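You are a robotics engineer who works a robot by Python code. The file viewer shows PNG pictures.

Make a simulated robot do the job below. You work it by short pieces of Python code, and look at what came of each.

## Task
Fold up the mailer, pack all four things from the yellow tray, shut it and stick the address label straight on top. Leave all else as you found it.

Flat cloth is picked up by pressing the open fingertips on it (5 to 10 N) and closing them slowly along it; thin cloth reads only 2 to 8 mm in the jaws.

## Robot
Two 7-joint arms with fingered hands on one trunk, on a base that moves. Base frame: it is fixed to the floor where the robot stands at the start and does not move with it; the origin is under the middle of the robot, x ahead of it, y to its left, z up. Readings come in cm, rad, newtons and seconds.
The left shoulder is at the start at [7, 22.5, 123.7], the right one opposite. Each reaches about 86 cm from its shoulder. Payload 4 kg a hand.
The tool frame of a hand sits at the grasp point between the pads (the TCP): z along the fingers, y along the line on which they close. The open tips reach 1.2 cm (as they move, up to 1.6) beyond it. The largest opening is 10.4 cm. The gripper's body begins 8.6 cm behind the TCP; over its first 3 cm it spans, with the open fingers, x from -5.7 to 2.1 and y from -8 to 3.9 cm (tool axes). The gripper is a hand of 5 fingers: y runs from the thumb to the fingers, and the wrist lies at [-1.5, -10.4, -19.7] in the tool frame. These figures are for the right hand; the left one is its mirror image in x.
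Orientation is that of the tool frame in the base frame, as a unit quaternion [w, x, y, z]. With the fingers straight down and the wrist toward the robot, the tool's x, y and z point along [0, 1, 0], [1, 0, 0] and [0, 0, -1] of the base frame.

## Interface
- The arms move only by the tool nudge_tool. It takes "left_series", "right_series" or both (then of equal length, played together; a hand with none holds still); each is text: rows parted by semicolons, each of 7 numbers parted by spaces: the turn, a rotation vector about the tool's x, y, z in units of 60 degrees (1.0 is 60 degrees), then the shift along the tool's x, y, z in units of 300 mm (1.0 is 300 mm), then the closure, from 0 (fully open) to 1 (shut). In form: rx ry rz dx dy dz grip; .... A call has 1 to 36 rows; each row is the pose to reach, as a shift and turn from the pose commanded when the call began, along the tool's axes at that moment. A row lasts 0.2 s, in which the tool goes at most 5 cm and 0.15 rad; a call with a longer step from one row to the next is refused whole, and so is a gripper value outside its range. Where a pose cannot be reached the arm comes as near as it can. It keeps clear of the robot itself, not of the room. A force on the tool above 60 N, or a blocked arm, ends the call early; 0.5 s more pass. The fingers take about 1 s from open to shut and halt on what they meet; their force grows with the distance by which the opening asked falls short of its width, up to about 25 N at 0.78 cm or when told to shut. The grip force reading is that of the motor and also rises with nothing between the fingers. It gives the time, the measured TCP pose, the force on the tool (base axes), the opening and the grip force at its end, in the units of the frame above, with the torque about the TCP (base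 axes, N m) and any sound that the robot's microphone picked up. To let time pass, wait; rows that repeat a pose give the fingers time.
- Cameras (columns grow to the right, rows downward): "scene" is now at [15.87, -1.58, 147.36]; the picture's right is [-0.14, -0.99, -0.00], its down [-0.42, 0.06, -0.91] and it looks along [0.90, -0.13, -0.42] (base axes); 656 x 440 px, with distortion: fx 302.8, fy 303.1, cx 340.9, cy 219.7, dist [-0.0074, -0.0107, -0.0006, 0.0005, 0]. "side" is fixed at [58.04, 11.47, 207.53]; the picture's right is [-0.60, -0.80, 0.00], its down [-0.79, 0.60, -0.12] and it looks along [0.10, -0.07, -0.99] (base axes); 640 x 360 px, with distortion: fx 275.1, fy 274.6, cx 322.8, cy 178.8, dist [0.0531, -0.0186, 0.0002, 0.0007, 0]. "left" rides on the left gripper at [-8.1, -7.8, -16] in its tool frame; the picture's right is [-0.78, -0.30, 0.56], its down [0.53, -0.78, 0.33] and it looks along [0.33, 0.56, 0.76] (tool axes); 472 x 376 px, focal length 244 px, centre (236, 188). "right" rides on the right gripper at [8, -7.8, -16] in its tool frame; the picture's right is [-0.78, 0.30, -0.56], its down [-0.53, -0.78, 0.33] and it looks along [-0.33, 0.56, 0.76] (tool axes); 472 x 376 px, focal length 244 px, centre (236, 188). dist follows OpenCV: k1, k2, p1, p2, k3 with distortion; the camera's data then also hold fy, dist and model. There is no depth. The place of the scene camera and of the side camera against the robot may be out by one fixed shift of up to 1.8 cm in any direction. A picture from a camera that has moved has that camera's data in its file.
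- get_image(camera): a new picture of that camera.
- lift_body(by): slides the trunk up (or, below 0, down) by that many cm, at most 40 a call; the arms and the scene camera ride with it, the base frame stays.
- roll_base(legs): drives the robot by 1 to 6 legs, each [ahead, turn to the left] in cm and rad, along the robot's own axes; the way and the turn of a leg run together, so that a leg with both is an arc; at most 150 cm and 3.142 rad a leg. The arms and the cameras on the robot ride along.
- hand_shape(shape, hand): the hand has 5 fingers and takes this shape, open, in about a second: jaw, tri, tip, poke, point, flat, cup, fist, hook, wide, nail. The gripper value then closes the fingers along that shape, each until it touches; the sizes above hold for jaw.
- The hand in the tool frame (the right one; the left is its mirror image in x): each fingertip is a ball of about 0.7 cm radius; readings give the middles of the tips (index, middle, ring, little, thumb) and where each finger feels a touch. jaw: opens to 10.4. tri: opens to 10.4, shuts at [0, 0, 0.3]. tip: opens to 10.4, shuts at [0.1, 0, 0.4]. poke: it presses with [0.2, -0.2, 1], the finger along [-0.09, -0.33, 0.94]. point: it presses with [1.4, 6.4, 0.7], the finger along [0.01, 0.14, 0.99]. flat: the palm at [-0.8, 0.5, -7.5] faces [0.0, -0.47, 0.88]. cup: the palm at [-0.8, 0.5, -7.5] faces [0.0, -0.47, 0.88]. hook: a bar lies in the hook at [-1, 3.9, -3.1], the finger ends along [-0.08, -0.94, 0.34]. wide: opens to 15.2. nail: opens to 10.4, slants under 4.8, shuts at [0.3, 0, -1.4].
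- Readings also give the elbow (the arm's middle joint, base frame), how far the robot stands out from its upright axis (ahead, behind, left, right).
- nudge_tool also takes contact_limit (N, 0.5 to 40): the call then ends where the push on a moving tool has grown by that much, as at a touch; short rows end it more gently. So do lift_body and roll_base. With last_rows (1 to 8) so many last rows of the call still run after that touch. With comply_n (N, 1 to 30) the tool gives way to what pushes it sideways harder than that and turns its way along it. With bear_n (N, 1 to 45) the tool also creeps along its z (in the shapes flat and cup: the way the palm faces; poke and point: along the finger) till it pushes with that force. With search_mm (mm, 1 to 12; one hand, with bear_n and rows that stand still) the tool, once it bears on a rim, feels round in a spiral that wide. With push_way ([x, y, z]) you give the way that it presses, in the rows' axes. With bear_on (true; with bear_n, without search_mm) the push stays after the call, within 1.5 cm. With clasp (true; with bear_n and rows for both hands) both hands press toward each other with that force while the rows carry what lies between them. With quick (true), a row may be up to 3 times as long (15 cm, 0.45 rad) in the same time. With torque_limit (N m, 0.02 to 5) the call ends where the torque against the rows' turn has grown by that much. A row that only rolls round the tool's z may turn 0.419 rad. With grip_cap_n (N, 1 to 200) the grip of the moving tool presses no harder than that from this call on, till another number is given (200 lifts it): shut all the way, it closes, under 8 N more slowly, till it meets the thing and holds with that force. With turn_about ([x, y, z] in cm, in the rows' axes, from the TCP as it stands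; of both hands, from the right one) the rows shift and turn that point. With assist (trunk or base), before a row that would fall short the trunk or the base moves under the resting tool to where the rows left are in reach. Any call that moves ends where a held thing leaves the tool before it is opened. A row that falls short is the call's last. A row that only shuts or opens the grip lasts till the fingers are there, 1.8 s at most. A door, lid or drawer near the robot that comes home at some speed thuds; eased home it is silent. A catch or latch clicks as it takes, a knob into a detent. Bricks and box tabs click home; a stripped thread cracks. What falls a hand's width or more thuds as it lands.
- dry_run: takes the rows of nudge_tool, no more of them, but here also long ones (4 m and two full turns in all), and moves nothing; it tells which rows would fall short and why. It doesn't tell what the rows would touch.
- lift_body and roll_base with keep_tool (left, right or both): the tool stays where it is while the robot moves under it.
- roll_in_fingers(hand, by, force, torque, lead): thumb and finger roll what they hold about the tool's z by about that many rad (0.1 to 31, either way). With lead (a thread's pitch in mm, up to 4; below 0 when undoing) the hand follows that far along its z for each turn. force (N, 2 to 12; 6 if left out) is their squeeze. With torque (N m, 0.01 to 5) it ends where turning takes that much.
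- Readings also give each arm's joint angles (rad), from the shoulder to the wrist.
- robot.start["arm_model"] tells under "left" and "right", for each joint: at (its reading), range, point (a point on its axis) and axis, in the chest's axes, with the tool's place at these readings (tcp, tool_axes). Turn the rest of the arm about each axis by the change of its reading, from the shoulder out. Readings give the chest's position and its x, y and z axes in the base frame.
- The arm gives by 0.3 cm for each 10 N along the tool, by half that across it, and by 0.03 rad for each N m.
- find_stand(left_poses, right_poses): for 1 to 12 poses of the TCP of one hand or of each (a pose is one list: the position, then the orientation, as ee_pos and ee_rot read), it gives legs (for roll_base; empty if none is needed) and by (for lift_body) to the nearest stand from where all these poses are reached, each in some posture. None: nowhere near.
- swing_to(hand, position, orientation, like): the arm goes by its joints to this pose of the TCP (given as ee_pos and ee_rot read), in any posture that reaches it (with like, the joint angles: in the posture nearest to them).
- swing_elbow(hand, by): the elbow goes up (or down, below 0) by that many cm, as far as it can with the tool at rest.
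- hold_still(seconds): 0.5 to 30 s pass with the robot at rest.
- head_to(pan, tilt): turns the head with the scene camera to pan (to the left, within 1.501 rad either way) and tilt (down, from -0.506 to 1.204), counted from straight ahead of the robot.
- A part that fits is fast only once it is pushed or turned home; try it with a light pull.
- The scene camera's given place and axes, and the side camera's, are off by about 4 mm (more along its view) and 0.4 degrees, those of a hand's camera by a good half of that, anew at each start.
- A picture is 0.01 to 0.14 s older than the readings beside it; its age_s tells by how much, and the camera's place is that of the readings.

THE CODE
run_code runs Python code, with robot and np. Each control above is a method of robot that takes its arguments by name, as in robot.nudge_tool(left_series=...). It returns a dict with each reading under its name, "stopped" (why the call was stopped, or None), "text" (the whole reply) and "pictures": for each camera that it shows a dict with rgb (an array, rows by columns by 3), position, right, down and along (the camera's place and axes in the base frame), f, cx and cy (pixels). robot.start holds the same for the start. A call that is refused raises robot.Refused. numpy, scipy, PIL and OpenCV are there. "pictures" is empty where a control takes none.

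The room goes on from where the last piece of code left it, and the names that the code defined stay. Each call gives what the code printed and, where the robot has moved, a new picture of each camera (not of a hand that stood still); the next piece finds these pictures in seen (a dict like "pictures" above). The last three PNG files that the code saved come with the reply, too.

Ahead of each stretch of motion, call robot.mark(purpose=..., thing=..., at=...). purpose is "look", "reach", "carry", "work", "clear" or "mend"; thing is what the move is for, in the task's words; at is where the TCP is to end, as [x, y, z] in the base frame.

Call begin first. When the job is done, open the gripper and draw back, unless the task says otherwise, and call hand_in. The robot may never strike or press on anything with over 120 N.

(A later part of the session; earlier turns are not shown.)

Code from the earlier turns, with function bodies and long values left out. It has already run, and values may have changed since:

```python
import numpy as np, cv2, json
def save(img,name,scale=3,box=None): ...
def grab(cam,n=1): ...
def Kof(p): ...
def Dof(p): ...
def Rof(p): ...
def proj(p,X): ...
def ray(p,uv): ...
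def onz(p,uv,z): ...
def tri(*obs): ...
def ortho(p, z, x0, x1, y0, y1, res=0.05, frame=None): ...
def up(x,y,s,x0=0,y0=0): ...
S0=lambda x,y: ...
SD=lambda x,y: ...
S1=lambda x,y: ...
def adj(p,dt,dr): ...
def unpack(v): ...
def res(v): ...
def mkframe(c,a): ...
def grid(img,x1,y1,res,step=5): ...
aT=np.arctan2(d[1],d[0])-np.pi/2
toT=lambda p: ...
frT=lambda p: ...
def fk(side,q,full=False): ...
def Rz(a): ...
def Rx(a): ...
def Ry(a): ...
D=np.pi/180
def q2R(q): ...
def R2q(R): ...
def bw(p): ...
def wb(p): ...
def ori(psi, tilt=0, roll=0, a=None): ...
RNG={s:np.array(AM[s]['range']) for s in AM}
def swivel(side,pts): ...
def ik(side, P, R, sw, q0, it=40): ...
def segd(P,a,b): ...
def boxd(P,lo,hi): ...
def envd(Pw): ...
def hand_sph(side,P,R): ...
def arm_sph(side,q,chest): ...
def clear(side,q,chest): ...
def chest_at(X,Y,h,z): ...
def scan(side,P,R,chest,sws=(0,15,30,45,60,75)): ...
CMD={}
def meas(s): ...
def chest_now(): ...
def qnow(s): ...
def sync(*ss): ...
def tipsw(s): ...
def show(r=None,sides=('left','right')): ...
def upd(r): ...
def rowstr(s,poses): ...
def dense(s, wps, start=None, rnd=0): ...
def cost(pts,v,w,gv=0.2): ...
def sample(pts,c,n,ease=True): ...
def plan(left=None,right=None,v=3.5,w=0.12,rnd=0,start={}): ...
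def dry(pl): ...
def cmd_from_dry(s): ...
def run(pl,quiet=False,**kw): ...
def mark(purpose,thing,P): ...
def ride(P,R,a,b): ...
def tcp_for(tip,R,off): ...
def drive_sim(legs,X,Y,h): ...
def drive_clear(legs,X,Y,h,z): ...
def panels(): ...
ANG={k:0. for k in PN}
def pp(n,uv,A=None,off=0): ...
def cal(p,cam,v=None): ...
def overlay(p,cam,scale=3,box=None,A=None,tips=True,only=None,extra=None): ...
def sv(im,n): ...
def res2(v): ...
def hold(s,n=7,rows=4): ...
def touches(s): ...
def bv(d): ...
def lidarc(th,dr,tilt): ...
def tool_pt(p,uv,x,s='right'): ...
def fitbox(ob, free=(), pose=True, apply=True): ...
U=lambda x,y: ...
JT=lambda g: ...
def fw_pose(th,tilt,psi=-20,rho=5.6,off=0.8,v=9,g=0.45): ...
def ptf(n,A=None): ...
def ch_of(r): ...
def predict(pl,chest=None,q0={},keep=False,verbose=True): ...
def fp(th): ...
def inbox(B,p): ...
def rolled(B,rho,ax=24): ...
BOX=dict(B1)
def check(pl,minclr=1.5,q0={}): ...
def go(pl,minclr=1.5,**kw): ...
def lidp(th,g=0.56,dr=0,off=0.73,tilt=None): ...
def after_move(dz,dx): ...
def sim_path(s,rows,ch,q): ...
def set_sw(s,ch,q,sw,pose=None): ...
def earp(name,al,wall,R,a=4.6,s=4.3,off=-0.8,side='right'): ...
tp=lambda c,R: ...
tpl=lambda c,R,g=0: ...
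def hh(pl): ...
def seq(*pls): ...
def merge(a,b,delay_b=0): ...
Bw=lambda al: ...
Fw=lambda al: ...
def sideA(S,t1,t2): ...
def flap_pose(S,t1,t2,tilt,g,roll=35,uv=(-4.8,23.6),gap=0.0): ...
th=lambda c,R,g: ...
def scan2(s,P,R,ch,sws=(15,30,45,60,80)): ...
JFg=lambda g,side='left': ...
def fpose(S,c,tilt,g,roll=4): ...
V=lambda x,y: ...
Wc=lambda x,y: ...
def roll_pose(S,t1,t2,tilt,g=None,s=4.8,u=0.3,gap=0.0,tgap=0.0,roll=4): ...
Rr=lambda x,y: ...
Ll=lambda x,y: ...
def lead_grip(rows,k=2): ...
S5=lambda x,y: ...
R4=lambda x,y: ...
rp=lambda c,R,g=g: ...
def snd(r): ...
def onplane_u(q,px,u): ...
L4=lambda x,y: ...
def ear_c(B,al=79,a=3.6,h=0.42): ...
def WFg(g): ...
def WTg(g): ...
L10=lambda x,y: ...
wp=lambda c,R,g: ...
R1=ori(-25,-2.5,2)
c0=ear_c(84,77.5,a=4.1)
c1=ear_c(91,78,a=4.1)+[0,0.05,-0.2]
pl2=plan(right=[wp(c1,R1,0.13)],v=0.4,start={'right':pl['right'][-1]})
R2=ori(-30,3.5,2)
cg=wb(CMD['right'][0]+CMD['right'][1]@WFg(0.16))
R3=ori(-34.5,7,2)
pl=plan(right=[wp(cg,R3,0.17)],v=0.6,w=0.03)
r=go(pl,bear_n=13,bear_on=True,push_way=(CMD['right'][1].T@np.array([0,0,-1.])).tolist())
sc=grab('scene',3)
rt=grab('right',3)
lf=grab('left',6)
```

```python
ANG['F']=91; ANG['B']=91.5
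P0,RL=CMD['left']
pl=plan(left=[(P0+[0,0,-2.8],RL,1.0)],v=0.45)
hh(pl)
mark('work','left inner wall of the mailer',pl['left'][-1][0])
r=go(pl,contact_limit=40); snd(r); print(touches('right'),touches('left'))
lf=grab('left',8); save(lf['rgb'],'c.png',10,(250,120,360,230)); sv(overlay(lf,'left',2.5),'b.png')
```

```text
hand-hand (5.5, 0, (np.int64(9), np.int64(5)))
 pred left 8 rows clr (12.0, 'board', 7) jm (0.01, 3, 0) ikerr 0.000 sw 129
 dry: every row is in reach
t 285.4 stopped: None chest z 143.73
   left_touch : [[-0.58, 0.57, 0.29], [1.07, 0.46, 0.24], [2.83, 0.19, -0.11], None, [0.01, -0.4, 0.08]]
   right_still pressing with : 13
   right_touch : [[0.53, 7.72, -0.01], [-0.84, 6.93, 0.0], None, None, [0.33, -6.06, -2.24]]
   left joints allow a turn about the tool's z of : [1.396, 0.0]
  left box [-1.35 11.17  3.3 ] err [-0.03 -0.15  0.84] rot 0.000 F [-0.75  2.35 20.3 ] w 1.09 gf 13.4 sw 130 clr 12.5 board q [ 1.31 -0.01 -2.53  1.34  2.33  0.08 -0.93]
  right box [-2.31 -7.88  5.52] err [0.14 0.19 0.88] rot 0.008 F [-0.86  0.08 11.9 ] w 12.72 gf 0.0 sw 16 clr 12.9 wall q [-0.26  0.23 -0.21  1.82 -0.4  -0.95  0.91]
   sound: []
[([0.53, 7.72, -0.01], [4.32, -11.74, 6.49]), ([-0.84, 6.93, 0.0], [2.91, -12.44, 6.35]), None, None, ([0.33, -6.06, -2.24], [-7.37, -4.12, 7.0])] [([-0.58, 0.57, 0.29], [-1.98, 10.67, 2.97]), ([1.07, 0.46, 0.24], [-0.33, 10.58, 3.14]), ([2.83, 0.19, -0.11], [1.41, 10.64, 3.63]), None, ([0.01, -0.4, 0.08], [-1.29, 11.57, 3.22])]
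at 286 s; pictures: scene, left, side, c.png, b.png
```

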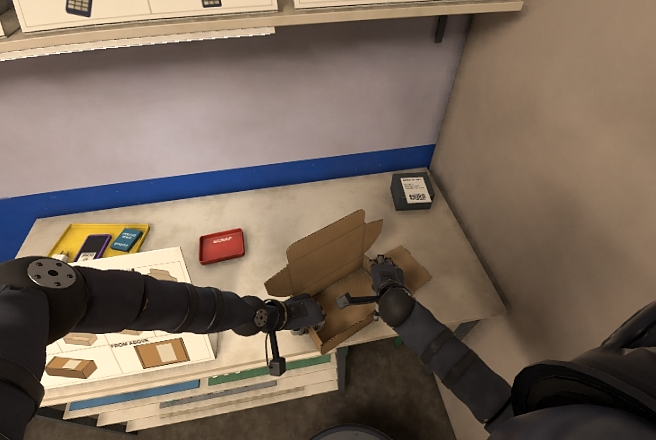

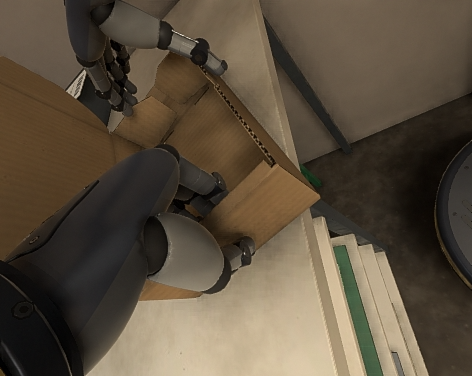

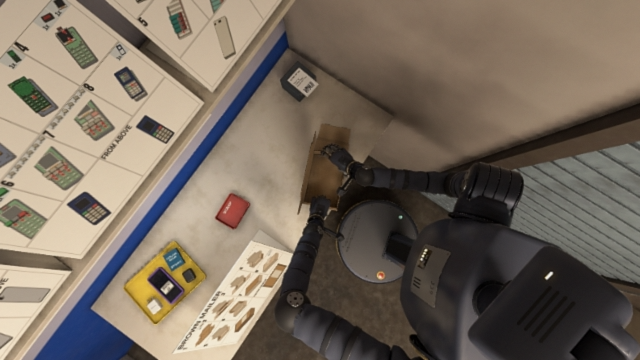

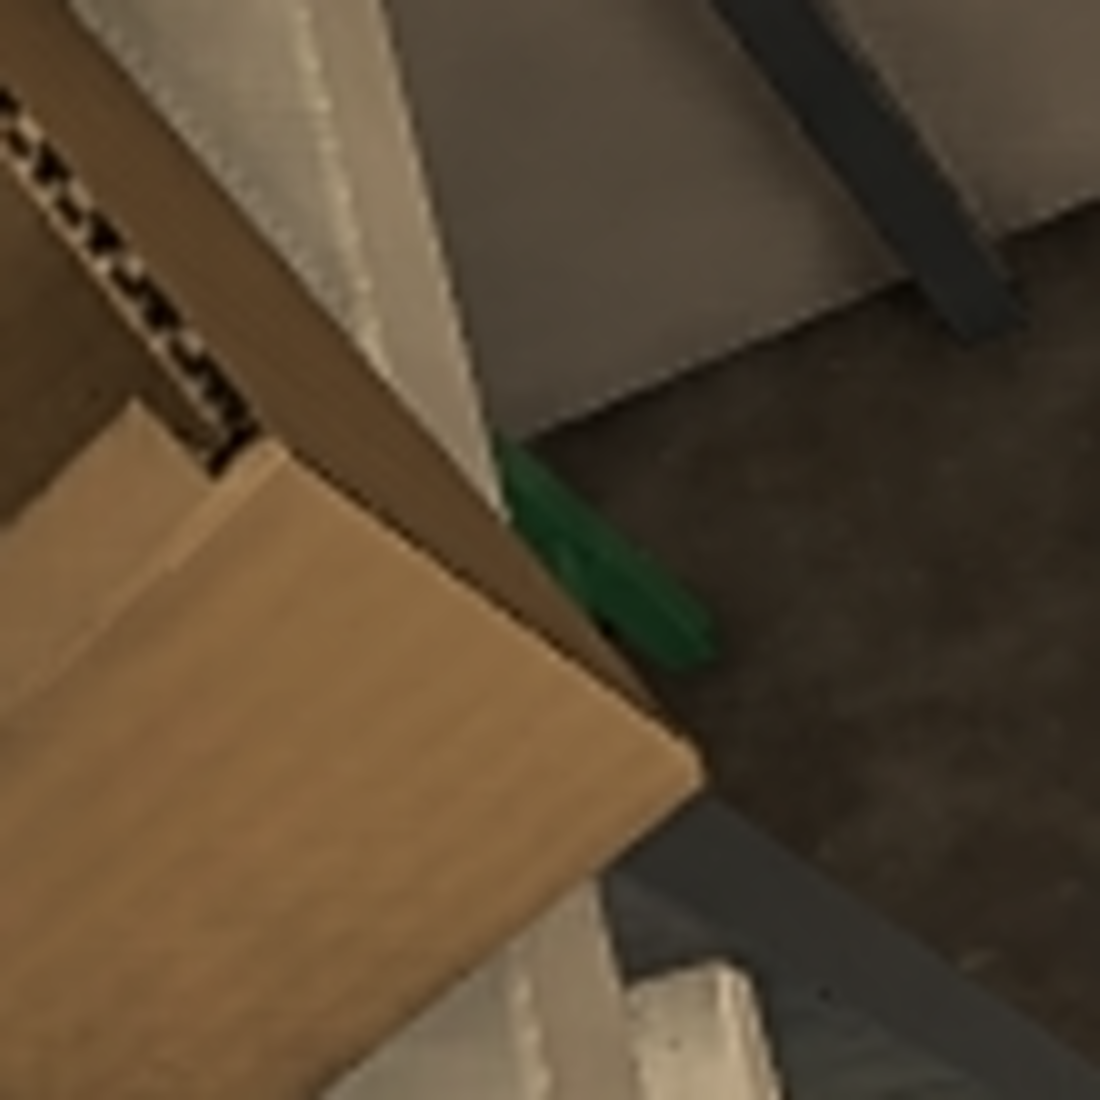

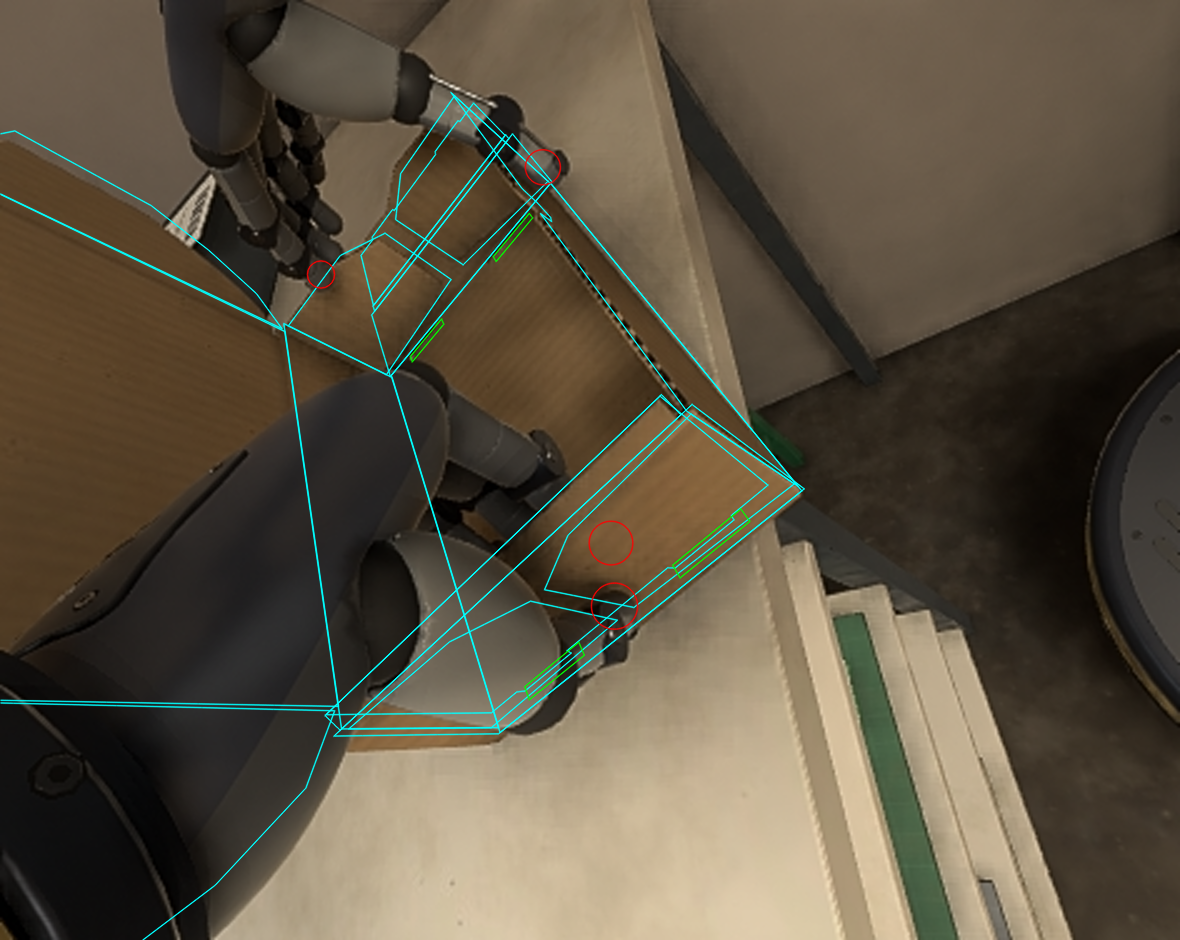

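```python
CMD['right']=cmd_from_dry('right')
Rp=ori(18,6,0); gp=0.33
cp=np.array([-5.3,11.1,8.3])
wps=[wp([3.1,-12.0,7.6],ori(-31,4,2),0.14),wp([2.0,-10.5,10.2],ori(-27,2,1),0.16),wp([-3.5,0,10.8],ori(-20,4,0),0.28),wp([-5.6,8.5,10.6],ori(12,6,0),gp),wp(cp+[0,0,1.3],Rp,gp),wp(cp+[0,0,0.5],Rp,gp)]
pl=plan(right=wps,v=3.2,w=0.11,rnd=1.0)
hh(pl); check(pl)
for P,R,g in pl['right']: print(wb(P+R@WFg(g)),wb(P+R@WTg(g)),round(g,2))
```

```text
hand-hand (5.4, 12, (np.int64(9), np.int64(12)))
 pred right 13 rows clr (4.9, 'wall', 10) jm (0.34, 4, 8) ikerr 0.000 sw 25
 dry: every row is in reach
[  3.12 -12.05   6.88] [-8.86 -4.19  5.82] 0.15
[  2.52 -11.21   8.98] [-9.92 -4.02  8.47] 0.15
[ 1.14 -8.83 10.29] [-11.28  -2.49   9.97] 0.18
[-0.44 -5.78 10.45] [-12.59  -0.1   10.03] 0.21
[-2.03 -2.75 10.61] [-13.89   2.3   10.09] 0.25
[-3.49  0.18 10.78] [-15.1    4.49  10.11] 0.28
[-3.8   1.85 10.74] [-15.65   4.9    9.99] 0.29
[-4.13  3.5  10.69] [-16.09   5.23   9.88] 0.3
[-4.53  5.12 10.64] [-16.45   5.59   9.77] 0.31
[-5.01  6.75 10.62] [-16.75   5.94   9.67] 0.32
[-5.5   8.4  10.55] [-16.94   6.4    9.52] 0.33
[-5.37 10.47  9.79] [-16.57   7.42   8.76] 0.33
[-5.3 11.1  8.8] [-16.42   7.78   7.77] 0.33
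at 286 s; pictures: scene, side
```

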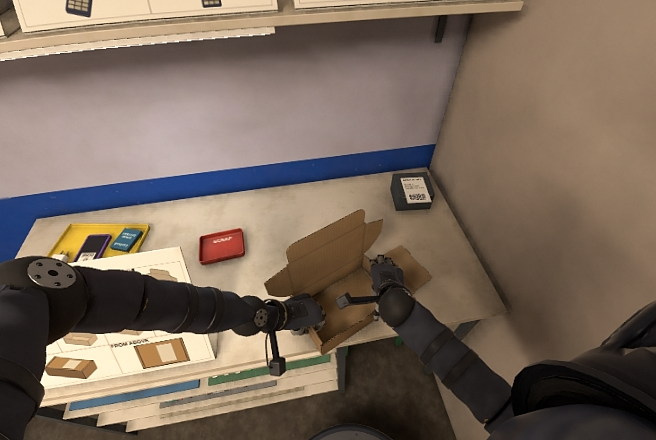

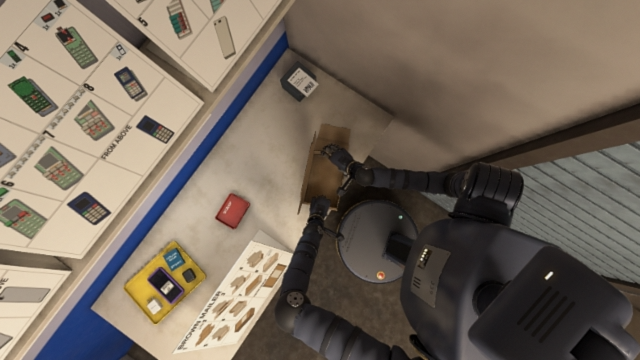

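```python
for psi,tl in [(5,6),(5,10),(-5,8),(10,10)]:
    Rp=ori(psi,tl,0)
    wps=[wp([3.1,-12.0,7.6],ori(-31,4,2),0.14),wp([2.0,-10.5,10.2],ori(-27,3,1),0.16),wp([-4.5,0,10.8],ori(-20,5,0),0.28),wp([-6.2,8.5,10.6],ori(psi-4,tl,0),gp),wp(cp+[-0.2,0,1.3],Rp,gp),wp(cp+[0,0,0.5],Rp,gp)]
    pl=plan(right=wps,v=3.2,w=0.11,rnd=1.0); print(psi,tl); hh(pl); check(pl)
```

```text
5 6
 hand-hand (4.8, 10, (np.int64(5), np.int64(9)))
 pred right 11 rows clr (6.9, 'wall', 8) jm (0.34, 4, 7) ikerr 0.000 sw 3
 dry: every row is in reach
5 10
 hand-hand (5.0, 10, (np.int64(5), np.int64(9)))
 pred right 11 rows clr (6.4, 'wall', 8) jm (0.36, 4, 7) ikerr 0.000 sw 1
 dry: every row is in reach
-5 8
 hand-hand (4.0, 9, (np.int64(5), np.int64(9)))
 pred right 10 rows clr (9.5, 'wall', 4) jm (0.36, 4, 5) ikerr 0.000 sw -14
 dry: every row is in reach
10 10
 hand-hand (5.5, 11, (np.int64(5), np.int64(9)))
 pred right 12 rows clr (4.7, 'wall', 9) jm (0.35, 4, 6) ikerr 0.000 sw 10
 dry: every row is in reach
at 286 s; pictures: scene, side
```

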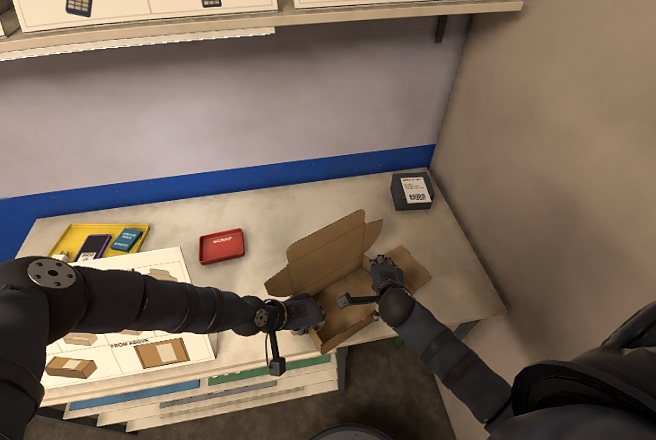

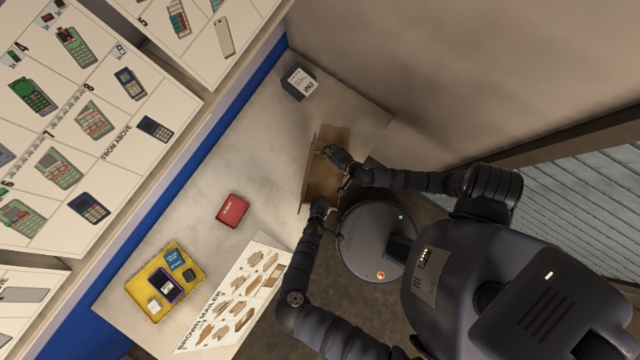

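```python
Rp=ori(8,6,0); cp=np.array([-5.75,11.1,8.2])
wps=[wp([3.1,-12.0,7.6],ori(-31,4,2),0.14),wp([2.0,-10.5,10.2],ori(-27,3,1),0.16),wp([-4.5,0,10.8],ori(-20,5,0),0.28),wp([-6.4,8.5,10.6],ori(4,6,0),gp),wp(cp+[-0.2,0,1.3],Rp,gp),wp(cp+[0,0,0.6],Rp,gp)]
pl=plan(right=wps,v=3.0,w=0.11,rnd=1.0)
mark('reach','top of the left side wall',pl['right'][-1][0])
r=go(pl); snd(r); print(touches('right'),touches('left'))
lf=grab('left',8); rt=grab('right',8); save(lf['rgb'],'c.png',8,(220,110,360,240)); sv(overlay(rt,'right',2.5),'b.png'); save(rt['rgb'],'a.png',8,(150,90,300,230))
```

```text
pred right 12 rows clr (5.8, 'wall', 9) jm (0.34, 4, 9) ikerr 0.000 sw 7
 dry: every row is in reach
t 288.9 stopped: None chest z 143.75
   left_touch : [[-0.67, 0.55, 0.34], [0.97, 0.41, 0.19], [2.67, 0.21, 0.03], None, [0.0, -0.33, 0.11]]
   right joints allow a turn about the tool's z of : [0.698, -5.236]
  left box [-1.19 11.02  3.13] err [ 0.14 -0.3   0.67] rot 0.004 F [-1.67  3.28 18.  ] w 1.09 gf 13.9 sw 131 clr 12.2 board q [ 1.31 -0.01 -2.53  1.34  2.33  0.08 -0.93]
  right box [-11.37  10.49   9.12] err [ 0.   -0.03 -0.1 ] rot 0.000 F [-1.54  0.66 -0.1 ] w 10.46 gf 0.0 sw 8 clr 7.4 wall q [-0.39  0.38 -0.61  2.13 -0.26 -0.93  0.54]
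   sound: []
None [([-0.67, 0.55, 0.34], [-1.89, 10.55, 2.74]), ([0.97, 0.41, 0.19], [-0.26, 10.49, 3.01]), ([2.67, 0.21, 0.03], [1.43, 10.48, 3.29]), None, ([0.0, -0.33, 0.11], [-1.14, 11.34, 3.02])]
at 289 s; pictures: scene, right, side, c.png, b.png, a.png
```

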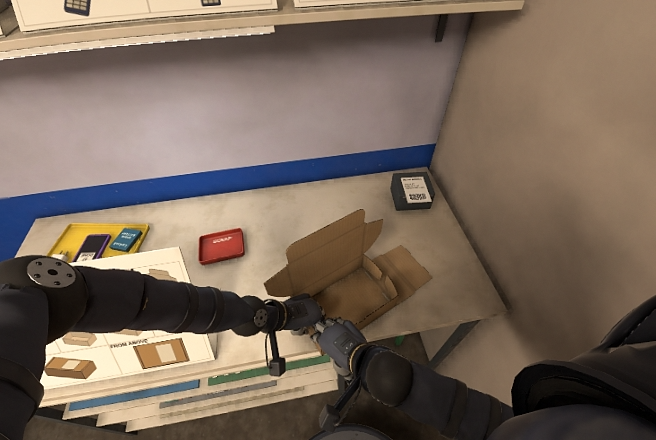

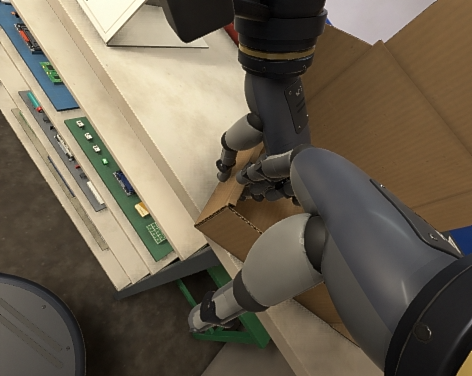

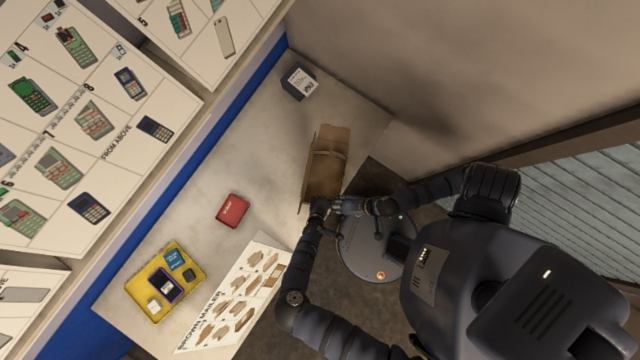

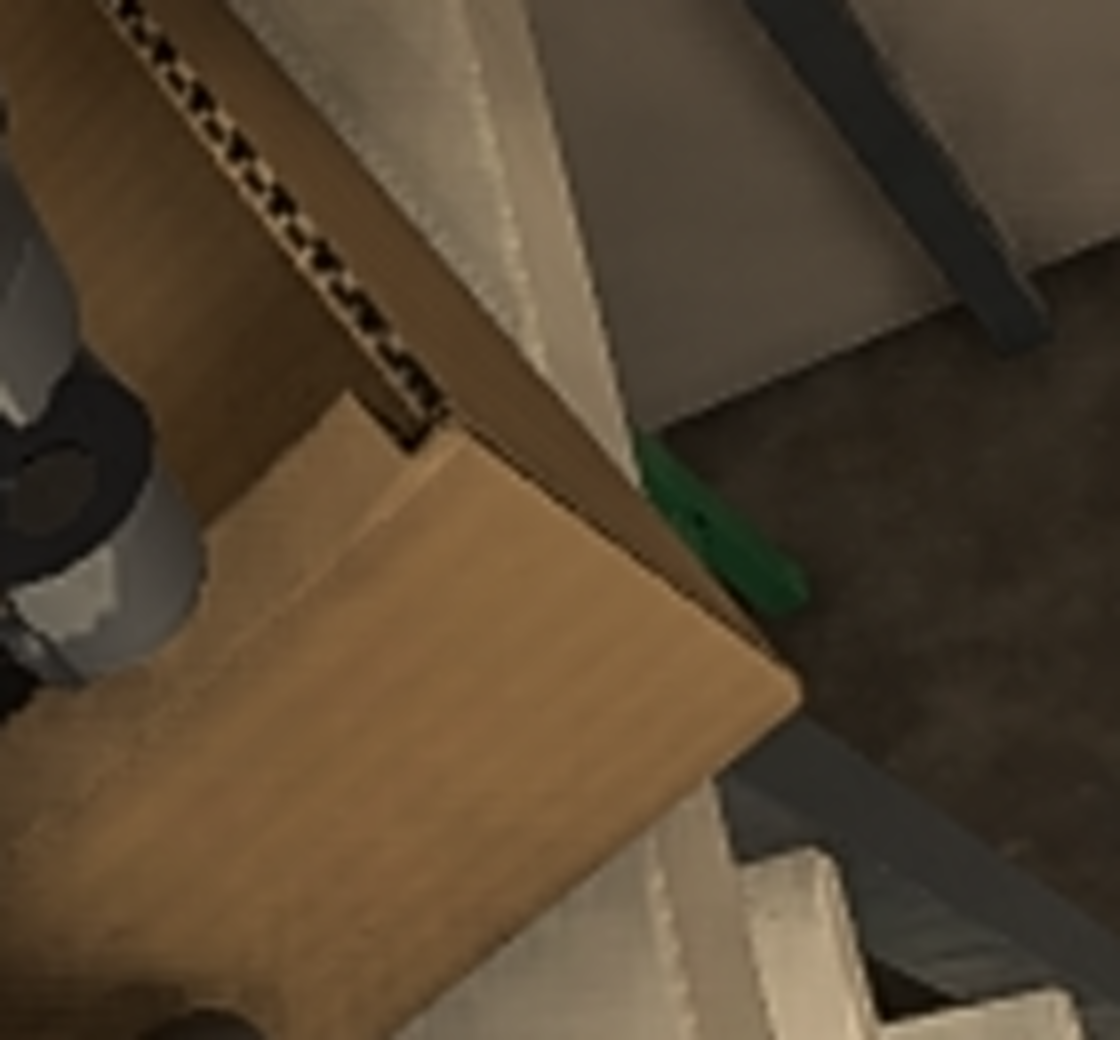

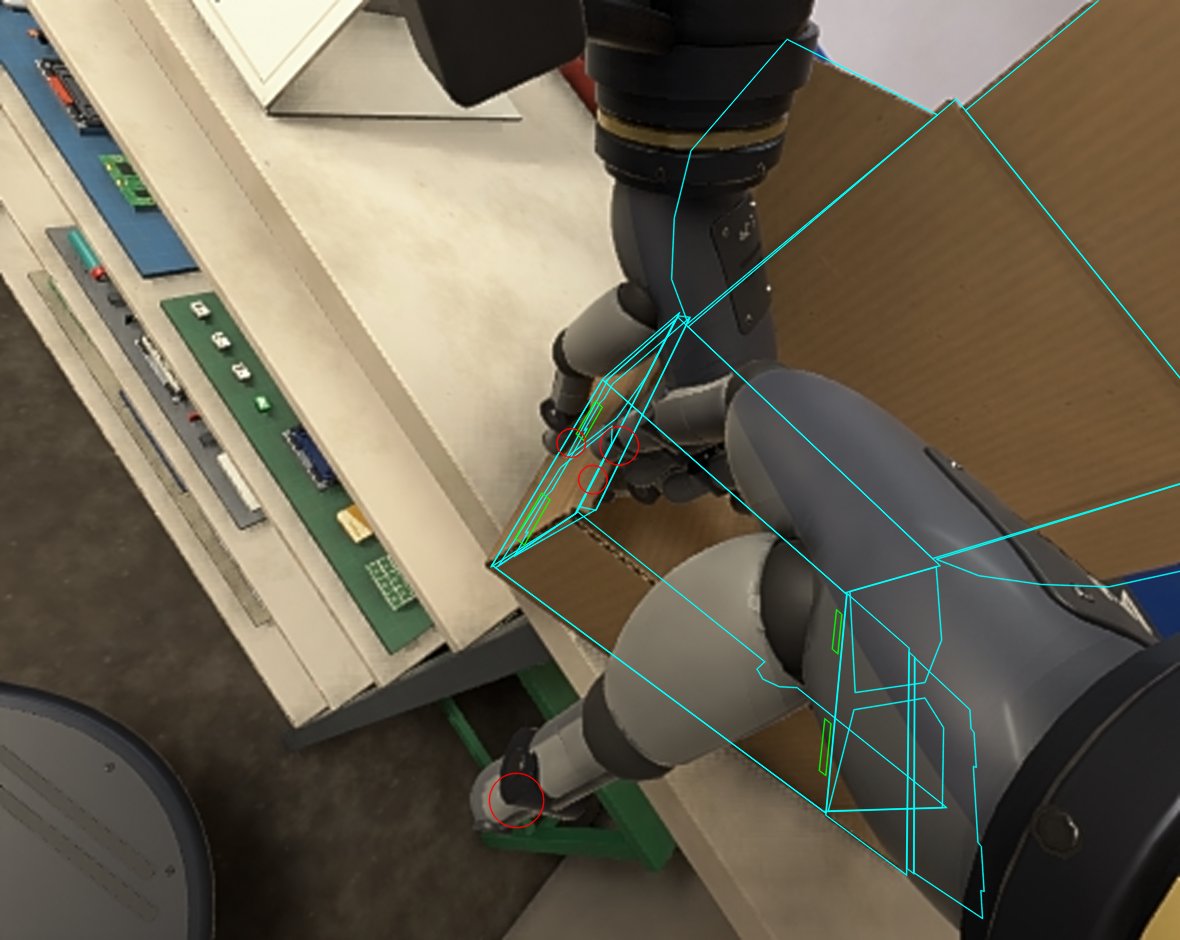

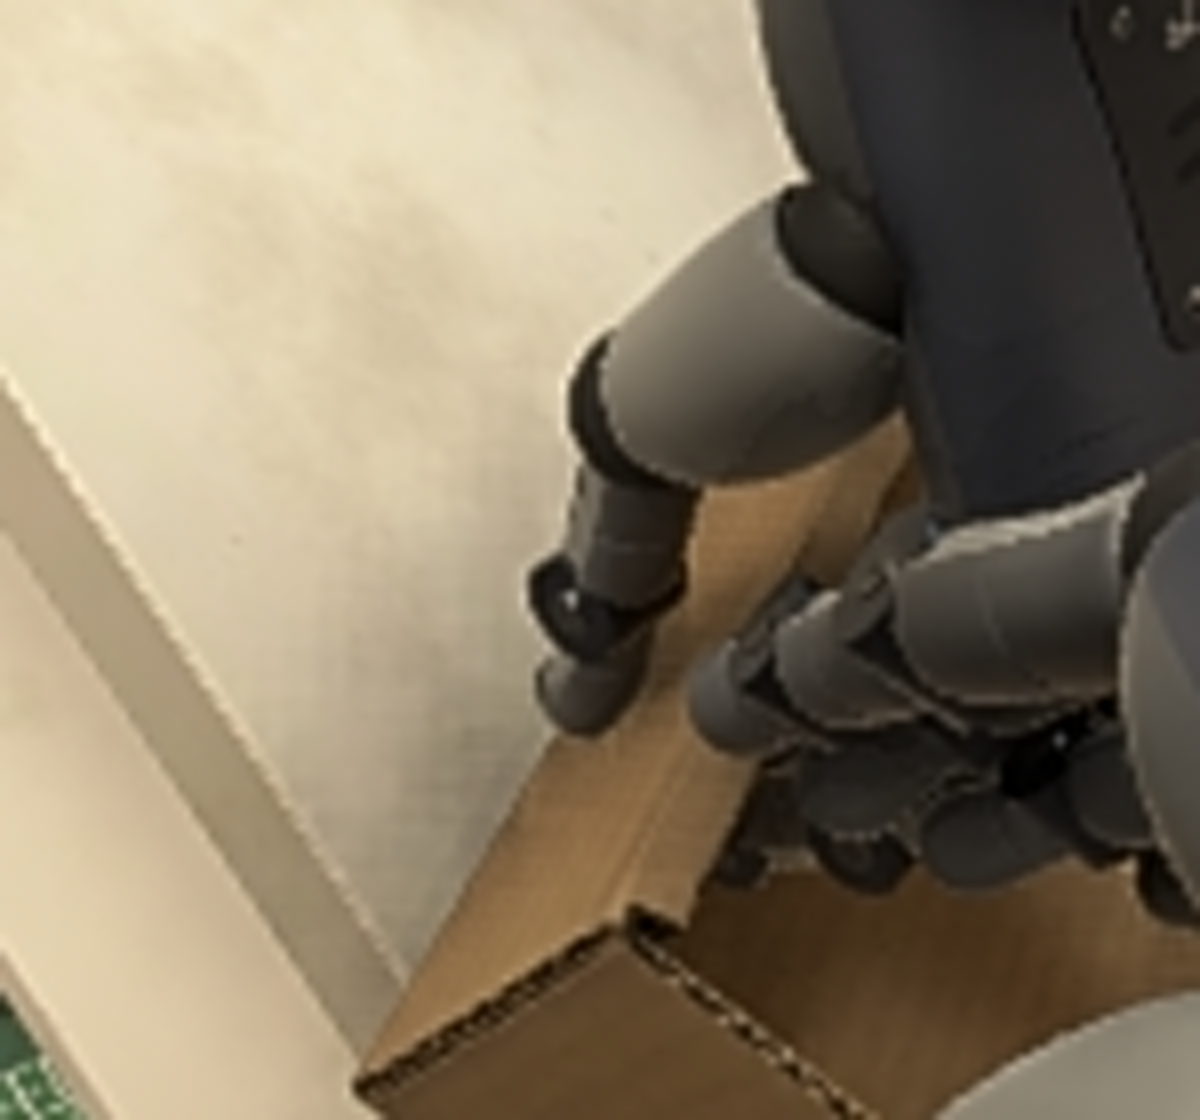

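```python
pl=plan(right=[wp([-5.8,11.0,7.9],Rp,gp)],v=0.4)
mark('work','top of the left side wall',pl['right'][-1][0])
r=go(pl); snd(r); print(touches('right'))
r=hold('right',28,7); snd(r); print(touches('right'),touches('left'))
lf=grab('left',8); rt=grab('right',8); save(lf['rgb'],'c.png',8,(220,110,360,240)); save(rt['rgb'],'a.png',8,(150,90,300,230))
```

```text
pred right 6 rows clr (7.1, 'wall', 3) jm (0.39, 4, 0) ikerr 0.000 sw 6
 dry: every row is in reach
t 290.6 stopped: None chest z 143.82
   left_touch : [[-0.56, 0.57, 0.29], [1.04, 0.42, 0.3], [2.67, 0.15, 0.0], None, [-0.03, -0.42, 0.1]]
   right_touch : [None, [-0.65, 6.14, 1.12], None, None, None]
   right joints allow a turn about the tool's z of : [0.698, -5.061]
  left box [-1.19 11.02  3.12] err [ 0.14 -0.3   0.66] rot 0.004 F [ 0.13  2.   17.7 ] w 1.09 gf 14.1 sw 130 clr 12.2 board q [ 1.31 -0.01 -2.53  1.34  2.33  0.08 -0.93]
  right box [-11.51  10.53   7.67] err [0.04 0.1  0.08] rot 0.004 F [-0.27 -1.08  1.9 ] w 10.46 gf 0.0 sw 6 clr 7.2 wall q [-0.41  0.38 -0.62  2.07 -0.34 -0.85  0.58]
   sound: []
[None, ([-0.65, 6.14, 1.12], [-5.26, 10.76, 7.22]), None, None, None]
t 292.5 stopped: None chest z 143.74
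   left_mean force : [-0.99, 2.5, 12.85]
   left_touch : [[-0.61, 0.7, 0.38], [1.12, 0.5, 0.24], [2.77, 0.16, -0.03], None, [0.1, -0.37, 0.14]]
   right_mean force : [-3.22, -5.87, 19.42]
   right_still pressing with : 28
   right_touch : [None, [-0.73, 6.06, 1.15], None, None, None]
   right joints allow a turn about the tool's z of : [0.698, -5.061]
   heard : click, click
  left box [-1.3  11.23  3.03] err [ 0.03 -0.09  0.57] rot 0.006 F [2.02 1.43 9.5 ] w 1.04 gf 14.3 sw 130 clr 12.2 board q [ 1.3  -0.   -2.52  1.33  2.33  0.07 -0.93]
  right box [-11.42  10.44   6.98] err [ 0.07 -0.04  1.73] rot 0.000 F [-9.93 -2.81 26.5 ] w 10.46 gf 0.0 sw 3 clr 6.9 wall q [-0.44  0.36 -0.6   2.03 -0.42 -0.74  0.62]
   sound: ['heard: click, click']
[None, ([-0.73, 6.06, 1.15], [-5.21, 10.56, 6.88]), None, None, None] [([-0.61, 0.7, 0.38], [-1.95, 10.61, 2.6]), ([1.12, 0.5, 0.24], [-0.23, 10.59, 2.88]), ([2.77, 0.16, -0.03], [1.42, 10.73, 3.28]), None, ([0.1, -0.37, 0.14], [-1.14, 11.58, 2.9])]
at 292 s; pictures: scene, right, side, c.png, a.png
```

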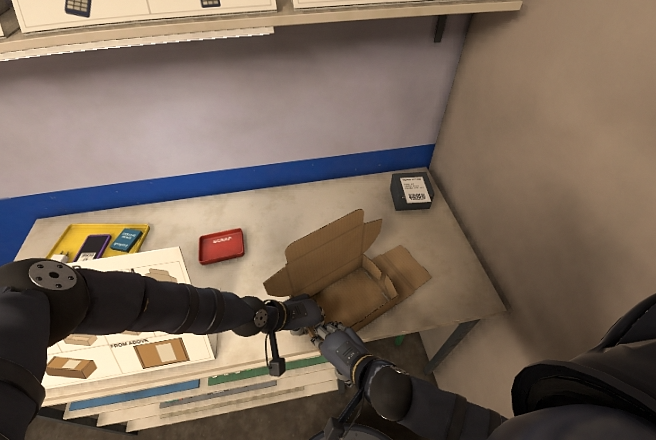

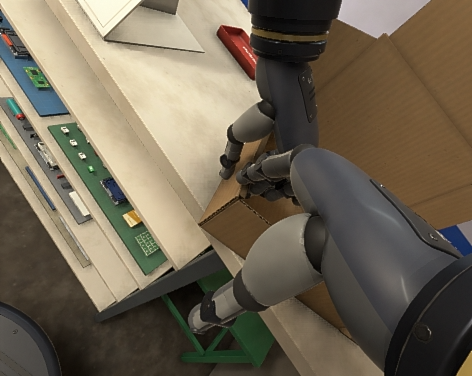

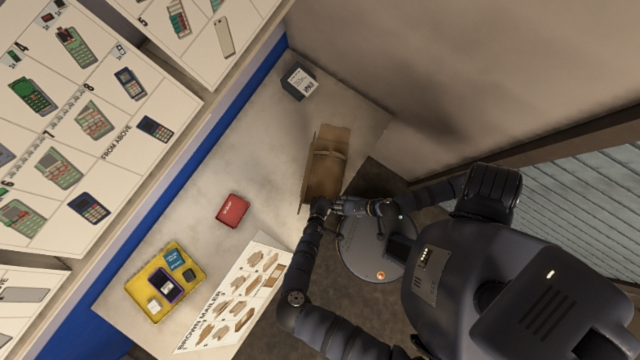

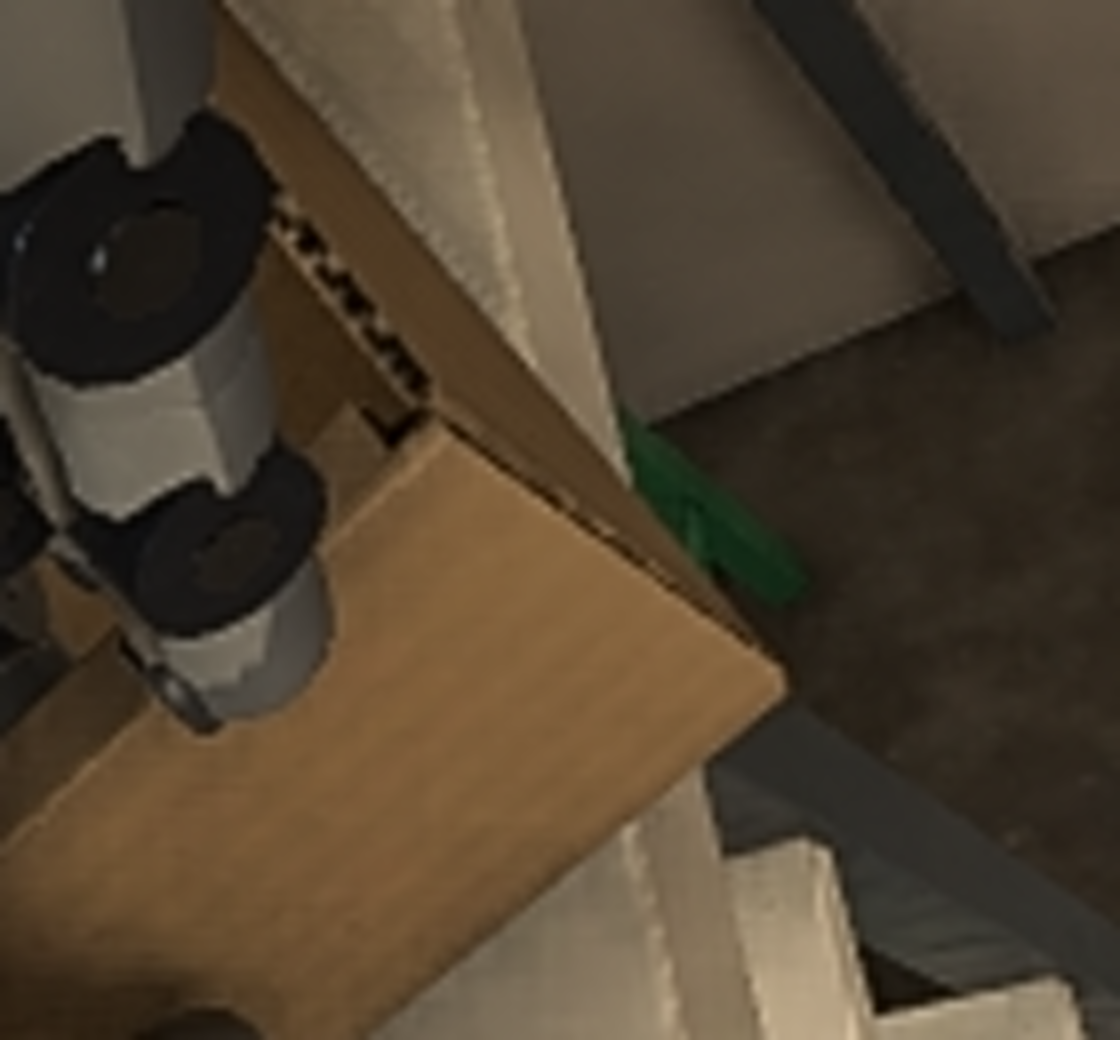

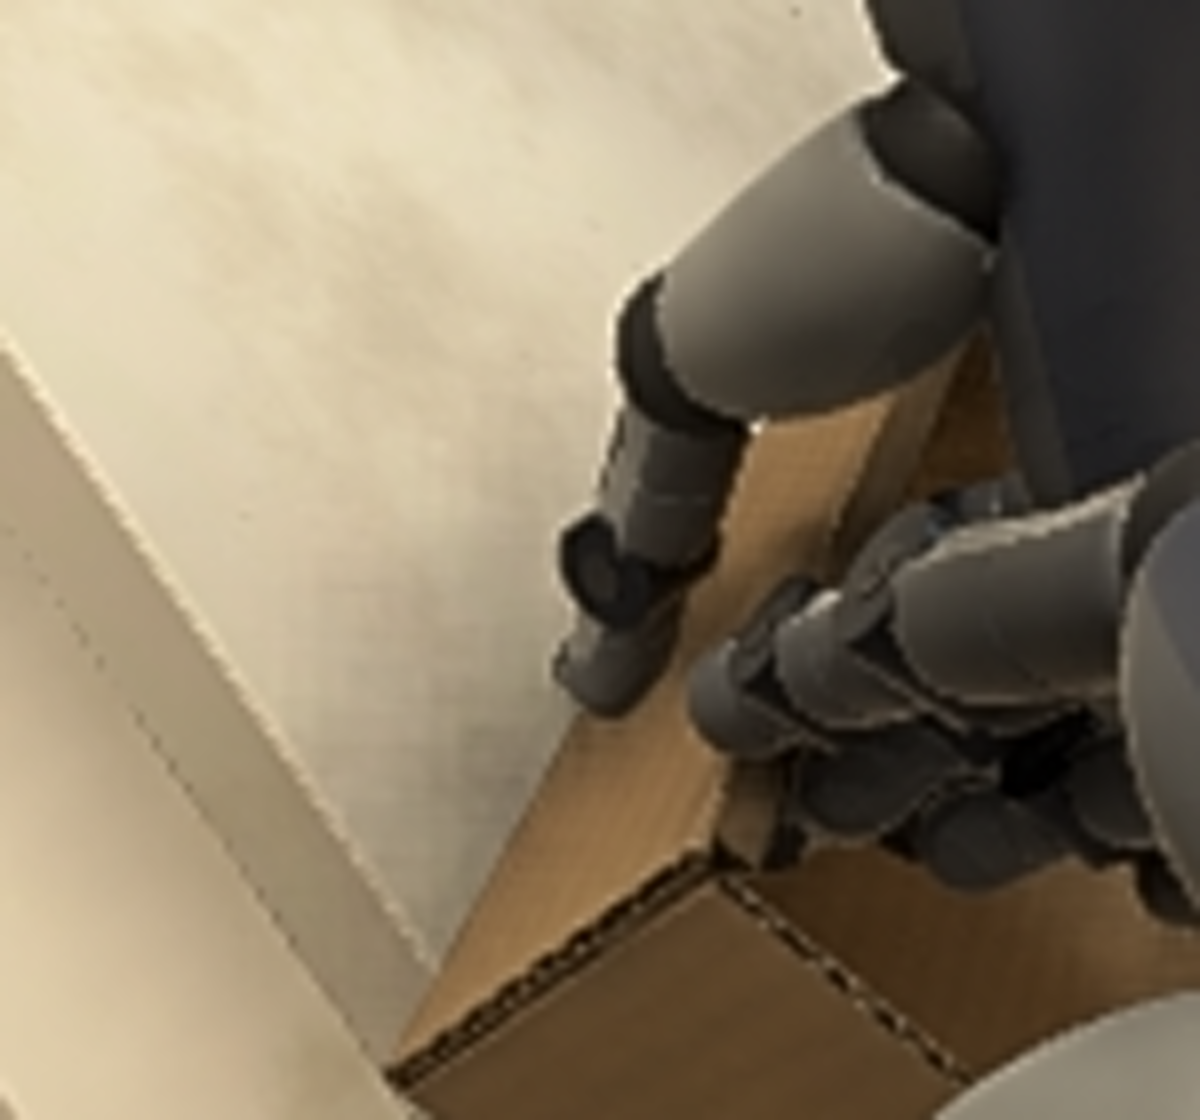

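```python
ANG.update(sL=90,iL=90,oL=90,F=90,B=90.5,eFL=90,eBL=90)
print(RNG['right'].T, RNG['left'].T)
gw=lambda gj:1-0.684*(1-gj)
TO=np.array([[0.6,5.9,0.3],[-1.1,5.9,0.4],[-2.8,6,0],[-4.3,5.7,-1.9],[0,-6,0.2]]); TS=np.array([[0.6,0.7,0.4],[-1.1,0.7,0.4],[-2.7,0.8,0],[-4.2,1,-1.2],[0,-0.8,0.3]])
def tips(gj,side='right'):
    t=TO+(TS-TO)*gj
    return t*[1,1,1] if side=='right' else t*[-1,1,1]
def sideA2(S,t1,t2):
    A=dict(ANG); A['o'+S]=t1; s=min(t2*0.6,80); A['s'+S]=s; A['i'+S]=t2-s; return A
def ppose(t1,t2,psi,tilt,roll,gj,k,u,s,gap=0.0,verbose=False):
    # tip k at (u,s) on the outer face of the right inner panel; pushed out so that no tip that is over the panel cuts it
    A=sideA2('R',t1,t2); Rp_,tp_=ptf('iR',A); R=ori(psi,tilt,roll); Rb=Rz(BOX['a']).T@R; T=tips(gj)
    c=pp('iR',(u,-(19.1+s)),A,-(0.82+gap))[0]; P=c-Rb@T[k]
    W=P+T@Rb.T; L=(W-tp_)@Rp_; S_=-L[:,1]-19.1; d=-L[:,2]-0.82
    if verbose:
        Ro,to=ptf('oR',A); Lo=(W[4]-to)@Ro
        print(f'({t1},{t2}) TCP',np.round(P,1),'u',np.round(L[:,0],1),'s',np.round(S_,1),'d',np.round(d,1),'| thumb on outer: h %.1f gap %.1f'%(-Lo[1]-11.5,-Lo[2]-0.82))
    return (bw(P),R,gw(gj))
def withbox(Tc,al):
    BOX['c']=frT([Tc[0],Tc[1],85]); BOX['a']=aT+al*D
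CUR=dict(BOX); PLb=wb(CMD['left'][0]); RLb=Rz(BOX['a']).T@CMD['left'][1]; print(PLb)
def seq(v=False):
    return [ppose(0,0,0,56,0,0.62,4,-9.5,4.8,1.0,v),ppose(0,0,0,56,0,0.62,4,-5.1,4.8,0.9,v),ppose(15,0,-1,56,1,0.62,4,-5.1,4.8,0.2,v),ppose(30,0,-3,55,3,0.62,4,-5.1,4.8,0.2,v),ppose(45,0,-5,54,5,0.62,4,-5.1,4.8,0.2,v),ppose(60,0,-9,52,7,0.62,4,-5.1,4.8,0.1,v),
    ppose(75,0,-16,46,9,0.62,4,-5.1,4.8,0,v),ppose(88,0,-22,32,11,0.62,4,-5.1,4.8,0,v),ppose(90,6,-18,14,12,0.62,4,-5.1,4.8,0,v),ppose(90,12,-6,2,12,0.62,4,-5.1,4.8,0,v),
    ppose(90,28,12,4,10,0.6,0,0.0,5.0,0,v),ppose(90,45,32,9,8,0.55,0,-0.2,5.0,0,v),ppose(90,62,50,15,4,0.47,0,-0.4,5.0,0,v),ppose(90,80,66,19,0,0.42,0,-0.6,5.0,0,v),ppose(90,100,76,12,-2,0.42,0,-0.8,5.0,0,v),ppose(90,120,82,4,-4,0.46,0,-1.0,5.0,0,v),ppose(90,140,85,0,-4,0.55,0,-1.2,5.0,0,v),ppose(90,160,87,0,-4,0.73,0,-1.2,4.8,0,v),ppose(90,178,88,0,-4,0.92,0,-1.2,4.6,0,v)]
withbox((65.7,-14.5),-15); W=seq(True)
PL2=bw(PLb+[0,0,0.55]); RL2=Rz(BOX['a'])@RLb
pre=ppose(0,0,0,50,0,0.62,4,-12,4.8,-4)
BOX.update(CUR)
pll=plan(left=[(CMD['left'][0]+[0,0,0.55],None,1),(PL2,RL2,1)],v=1.5,w=0.06); predict(pll); dry(pll)
plr=plan(right=[(CMD['right'][0]+[0,0,5],None,None),pre]+W,v=2.5,w=0.1); predict(plr)
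```

```text
[[-1.15 -0.4  -2.57  0.03 -2.86 -2.01 -3.  ]
 [ 2.97  2.57  2.57  2.51  2.86  2.01  3.  ]] [[-1.15 -0.4  -2.57  0.03 -2.86 -2.01 -3.  ]
 [ 2.97  2.57  2.57  2.51  2.86  2.01  3.  ]]
[-1.33 11.32  2.46]
(0,0) TCP [ -8.2 -23.9   0.7] u [-6.4 -6.3 -6.6 -7.8 -9.5] s [4.2 5.9 7.5 9.  4.8] d [-3.5 -3.4 -3.7 -4.6  1. ] | thumb on outer: h 12.4 gap 1.0
(0,0) TCP [ -3.8 -23.9   0.8] u [-2.  -1.9 -2.2 -3.4 -5.1] s [4.2 5.9 7.5 9.  4.8] d [-3.6 -3.5 -3.8 -4.7  0.9] | thumb on outer: h 12.4 gap 0.9
(15,0) TCP [ -3.8 -23.8   4.8] u [-2.  -1.9 -2.2 -3.4 -5.1] s [ 5.4  7.1  8.7 10.4  4.8] d [-4.3 -3.8 -3.6 -4.   0.2] | thumb on outer: h 12.4 gap 0.2
(30,0) TCP [ -3.7 -22.8   7.8] u [-1.9 -1.9 -2.2 -3.4 -5.1] s [ 6.6  8.1  9.6 11.3  4.8] d [-3.9 -2.9 -2.3 -2.3  0.2] | thumb on outer: h 12.4 gap 0.2
(45,0) TCP [ -3.7 -21.1  10.5] u [-1.8 -1.8 -2.1 -3.3 -5.1] s [ 7.7  8.8 10.1 11.8  4.8] d [-3.1 -1.8 -0.8 -0.3  0.2] | thumb on outer: h 12.4 gap 0.2
(60,0) TCP [ -3.6 -18.8  12.7] u [-1.7 -1.7 -2.1 -3.3 -5.1] s [ 8.5  9.2 10.2 11.6  4.8] d [-2.1 -0.6  0.8  1.7  0.1] | thumb on outer: h 12.4 gap 0.1
(75,0) TCP [ -3.4 -16.   14. ] u [-1.3 -1.5 -2.  -3.3 -5.1] s [ 8.7  8.9  9.5 10.7  4.8] d [-0.6  1.1  2.6  3.7 -0. ] | thumb on outer: h 12.4 gap -0.0
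(88,0) TCP [ -3.1 -13.6  14.2] u [-0.6 -1.  -1.6 -2.8 -5.1] s [7.7 7.5 7.7 8.7 4.8] d [ 1.1  2.7  4.3  5.6 -0. ] | thumb on outer: h 12.4 gap -0.0
(90,6) TCP [ -2.6 -12.6  13.5] u [ 0.1 -0.3 -0.7 -1.5 -5.1] s [6.  5.5 5.4 6.3 4.8] d [1.2 2.7 4.4 6.1 0. ] | thumb on outer: h 12.5 gap -0.5
(90,12) TCP [ -2.4 -11.6  12.9] u [ 0.4  0.2  0.1 -0.1 -5.1] s [5.  4.3 4.  4.7 4.8] d [0.  1.5 3.2 5.2 0. ] | thumb on outer: h 12.5 gap -1.1
(90,28) TCP [ -2.6 -10.9  12.5] u [ 0.   0.4  0.8  1.1 -5.4] s [5.  3.9 3.3 3.5 3.8] d [0.  1.3 2.8 4.8 1.4] | thumb on outer: h 12.0 gap -0.9
(90,45) TCP [ -2.4 -10.4  11.5] u [-0.2  0.7  1.7  2.4 -5.1] s [5.  3.8 3.  2.8 1.7] d [0.  0.8 1.9 3.9 2. ] | thumb on outer: h 10.7 gap -0.3
(90,62) TCP [ -2.1 -10.1  10. ] u [-0.4  0.9  2.2  3.2 -4.3] s [ 5.   4.   3.2  2.6 -0.8] d [0.  0.3 1.1 3.  1.1] | thumb on outer: h 8.8 gap 0.3
(90,80) TCP [-1.5 -9.8  8.3] u [-0.6  1.   2.5  3.6 -3. ] s [ 5.   4.3  3.7  2.8 -2.1] d [ 0.   0.1  0.6  2.3 -1.1] | thumb on outer: h 6.7 gap 0.7
(90,100) TCP [-1.1 -9.6  6.9] u [-0.8  0.9  2.4  3.7 -2. ] s [ 5.   4.6  4.1  3.1 -2. ] d [-0.  -0.1  0.3  1.8 -2.7] | thumb on outer: h 5.8 gap 0.9
(90,120) TCP [-0.9 -9.7  5.6] u [-1.   0.7  2.3  3.6 -1.4] s [ 5.   4.8  4.4  3.2 -1. ] d [-0.  -0.1  0.3  1.6 -3.9] | thumb on outer: h 5.0 gap 0.9
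(90,140) TCP [ -0.9 -10.1   4.3] u [-1.2  0.5  2.1  3.5 -1.1] s [5.  4.8 4.4 3.1 0.9] d [-0.  -0.1  0.2  1.2 -4.7] | thumb on outer: h 3.9 gap 0.9
(90,160) TCP [ -0.7 -10.6   3.3] u [-1.2  0.5  2.1  3.5 -0.8] s [4.8 4.7 4.2 2.8 3.2] d [ 0.  -0.1  0.1  0.6 -4. ] | thumb on outer: h 3.0 gap 0.5
(90,178) TCP [ -0.7 -11.    3. ] u [-1.2  0.5  2.1  3.5 -0.7] s [4.6 4.5 4.  2.6 4.4] d [-0.  -0.1  0.   0.2 -2.3] | thumb on outer: h 2.6 gap -0.1
 pred left 13 rows clr (2.3, 'board', 12) jmargin (0.05, 3, 0) ikerr 0.001 sw 96 [ 1.01  0.02 -1.87  0.62  2.25 -0.98 -1.97]
 dry: every row is in reach
 pred right 53 rows clr (-2.0, 'wall', 47) jmargin (0.04, 2, 27) ikerr 0.001 sw 95 [ 0.43  0.98 -1.28  1.67  1.04 -0.35 -0.42]
at 292 s; pictures: scene, side
```

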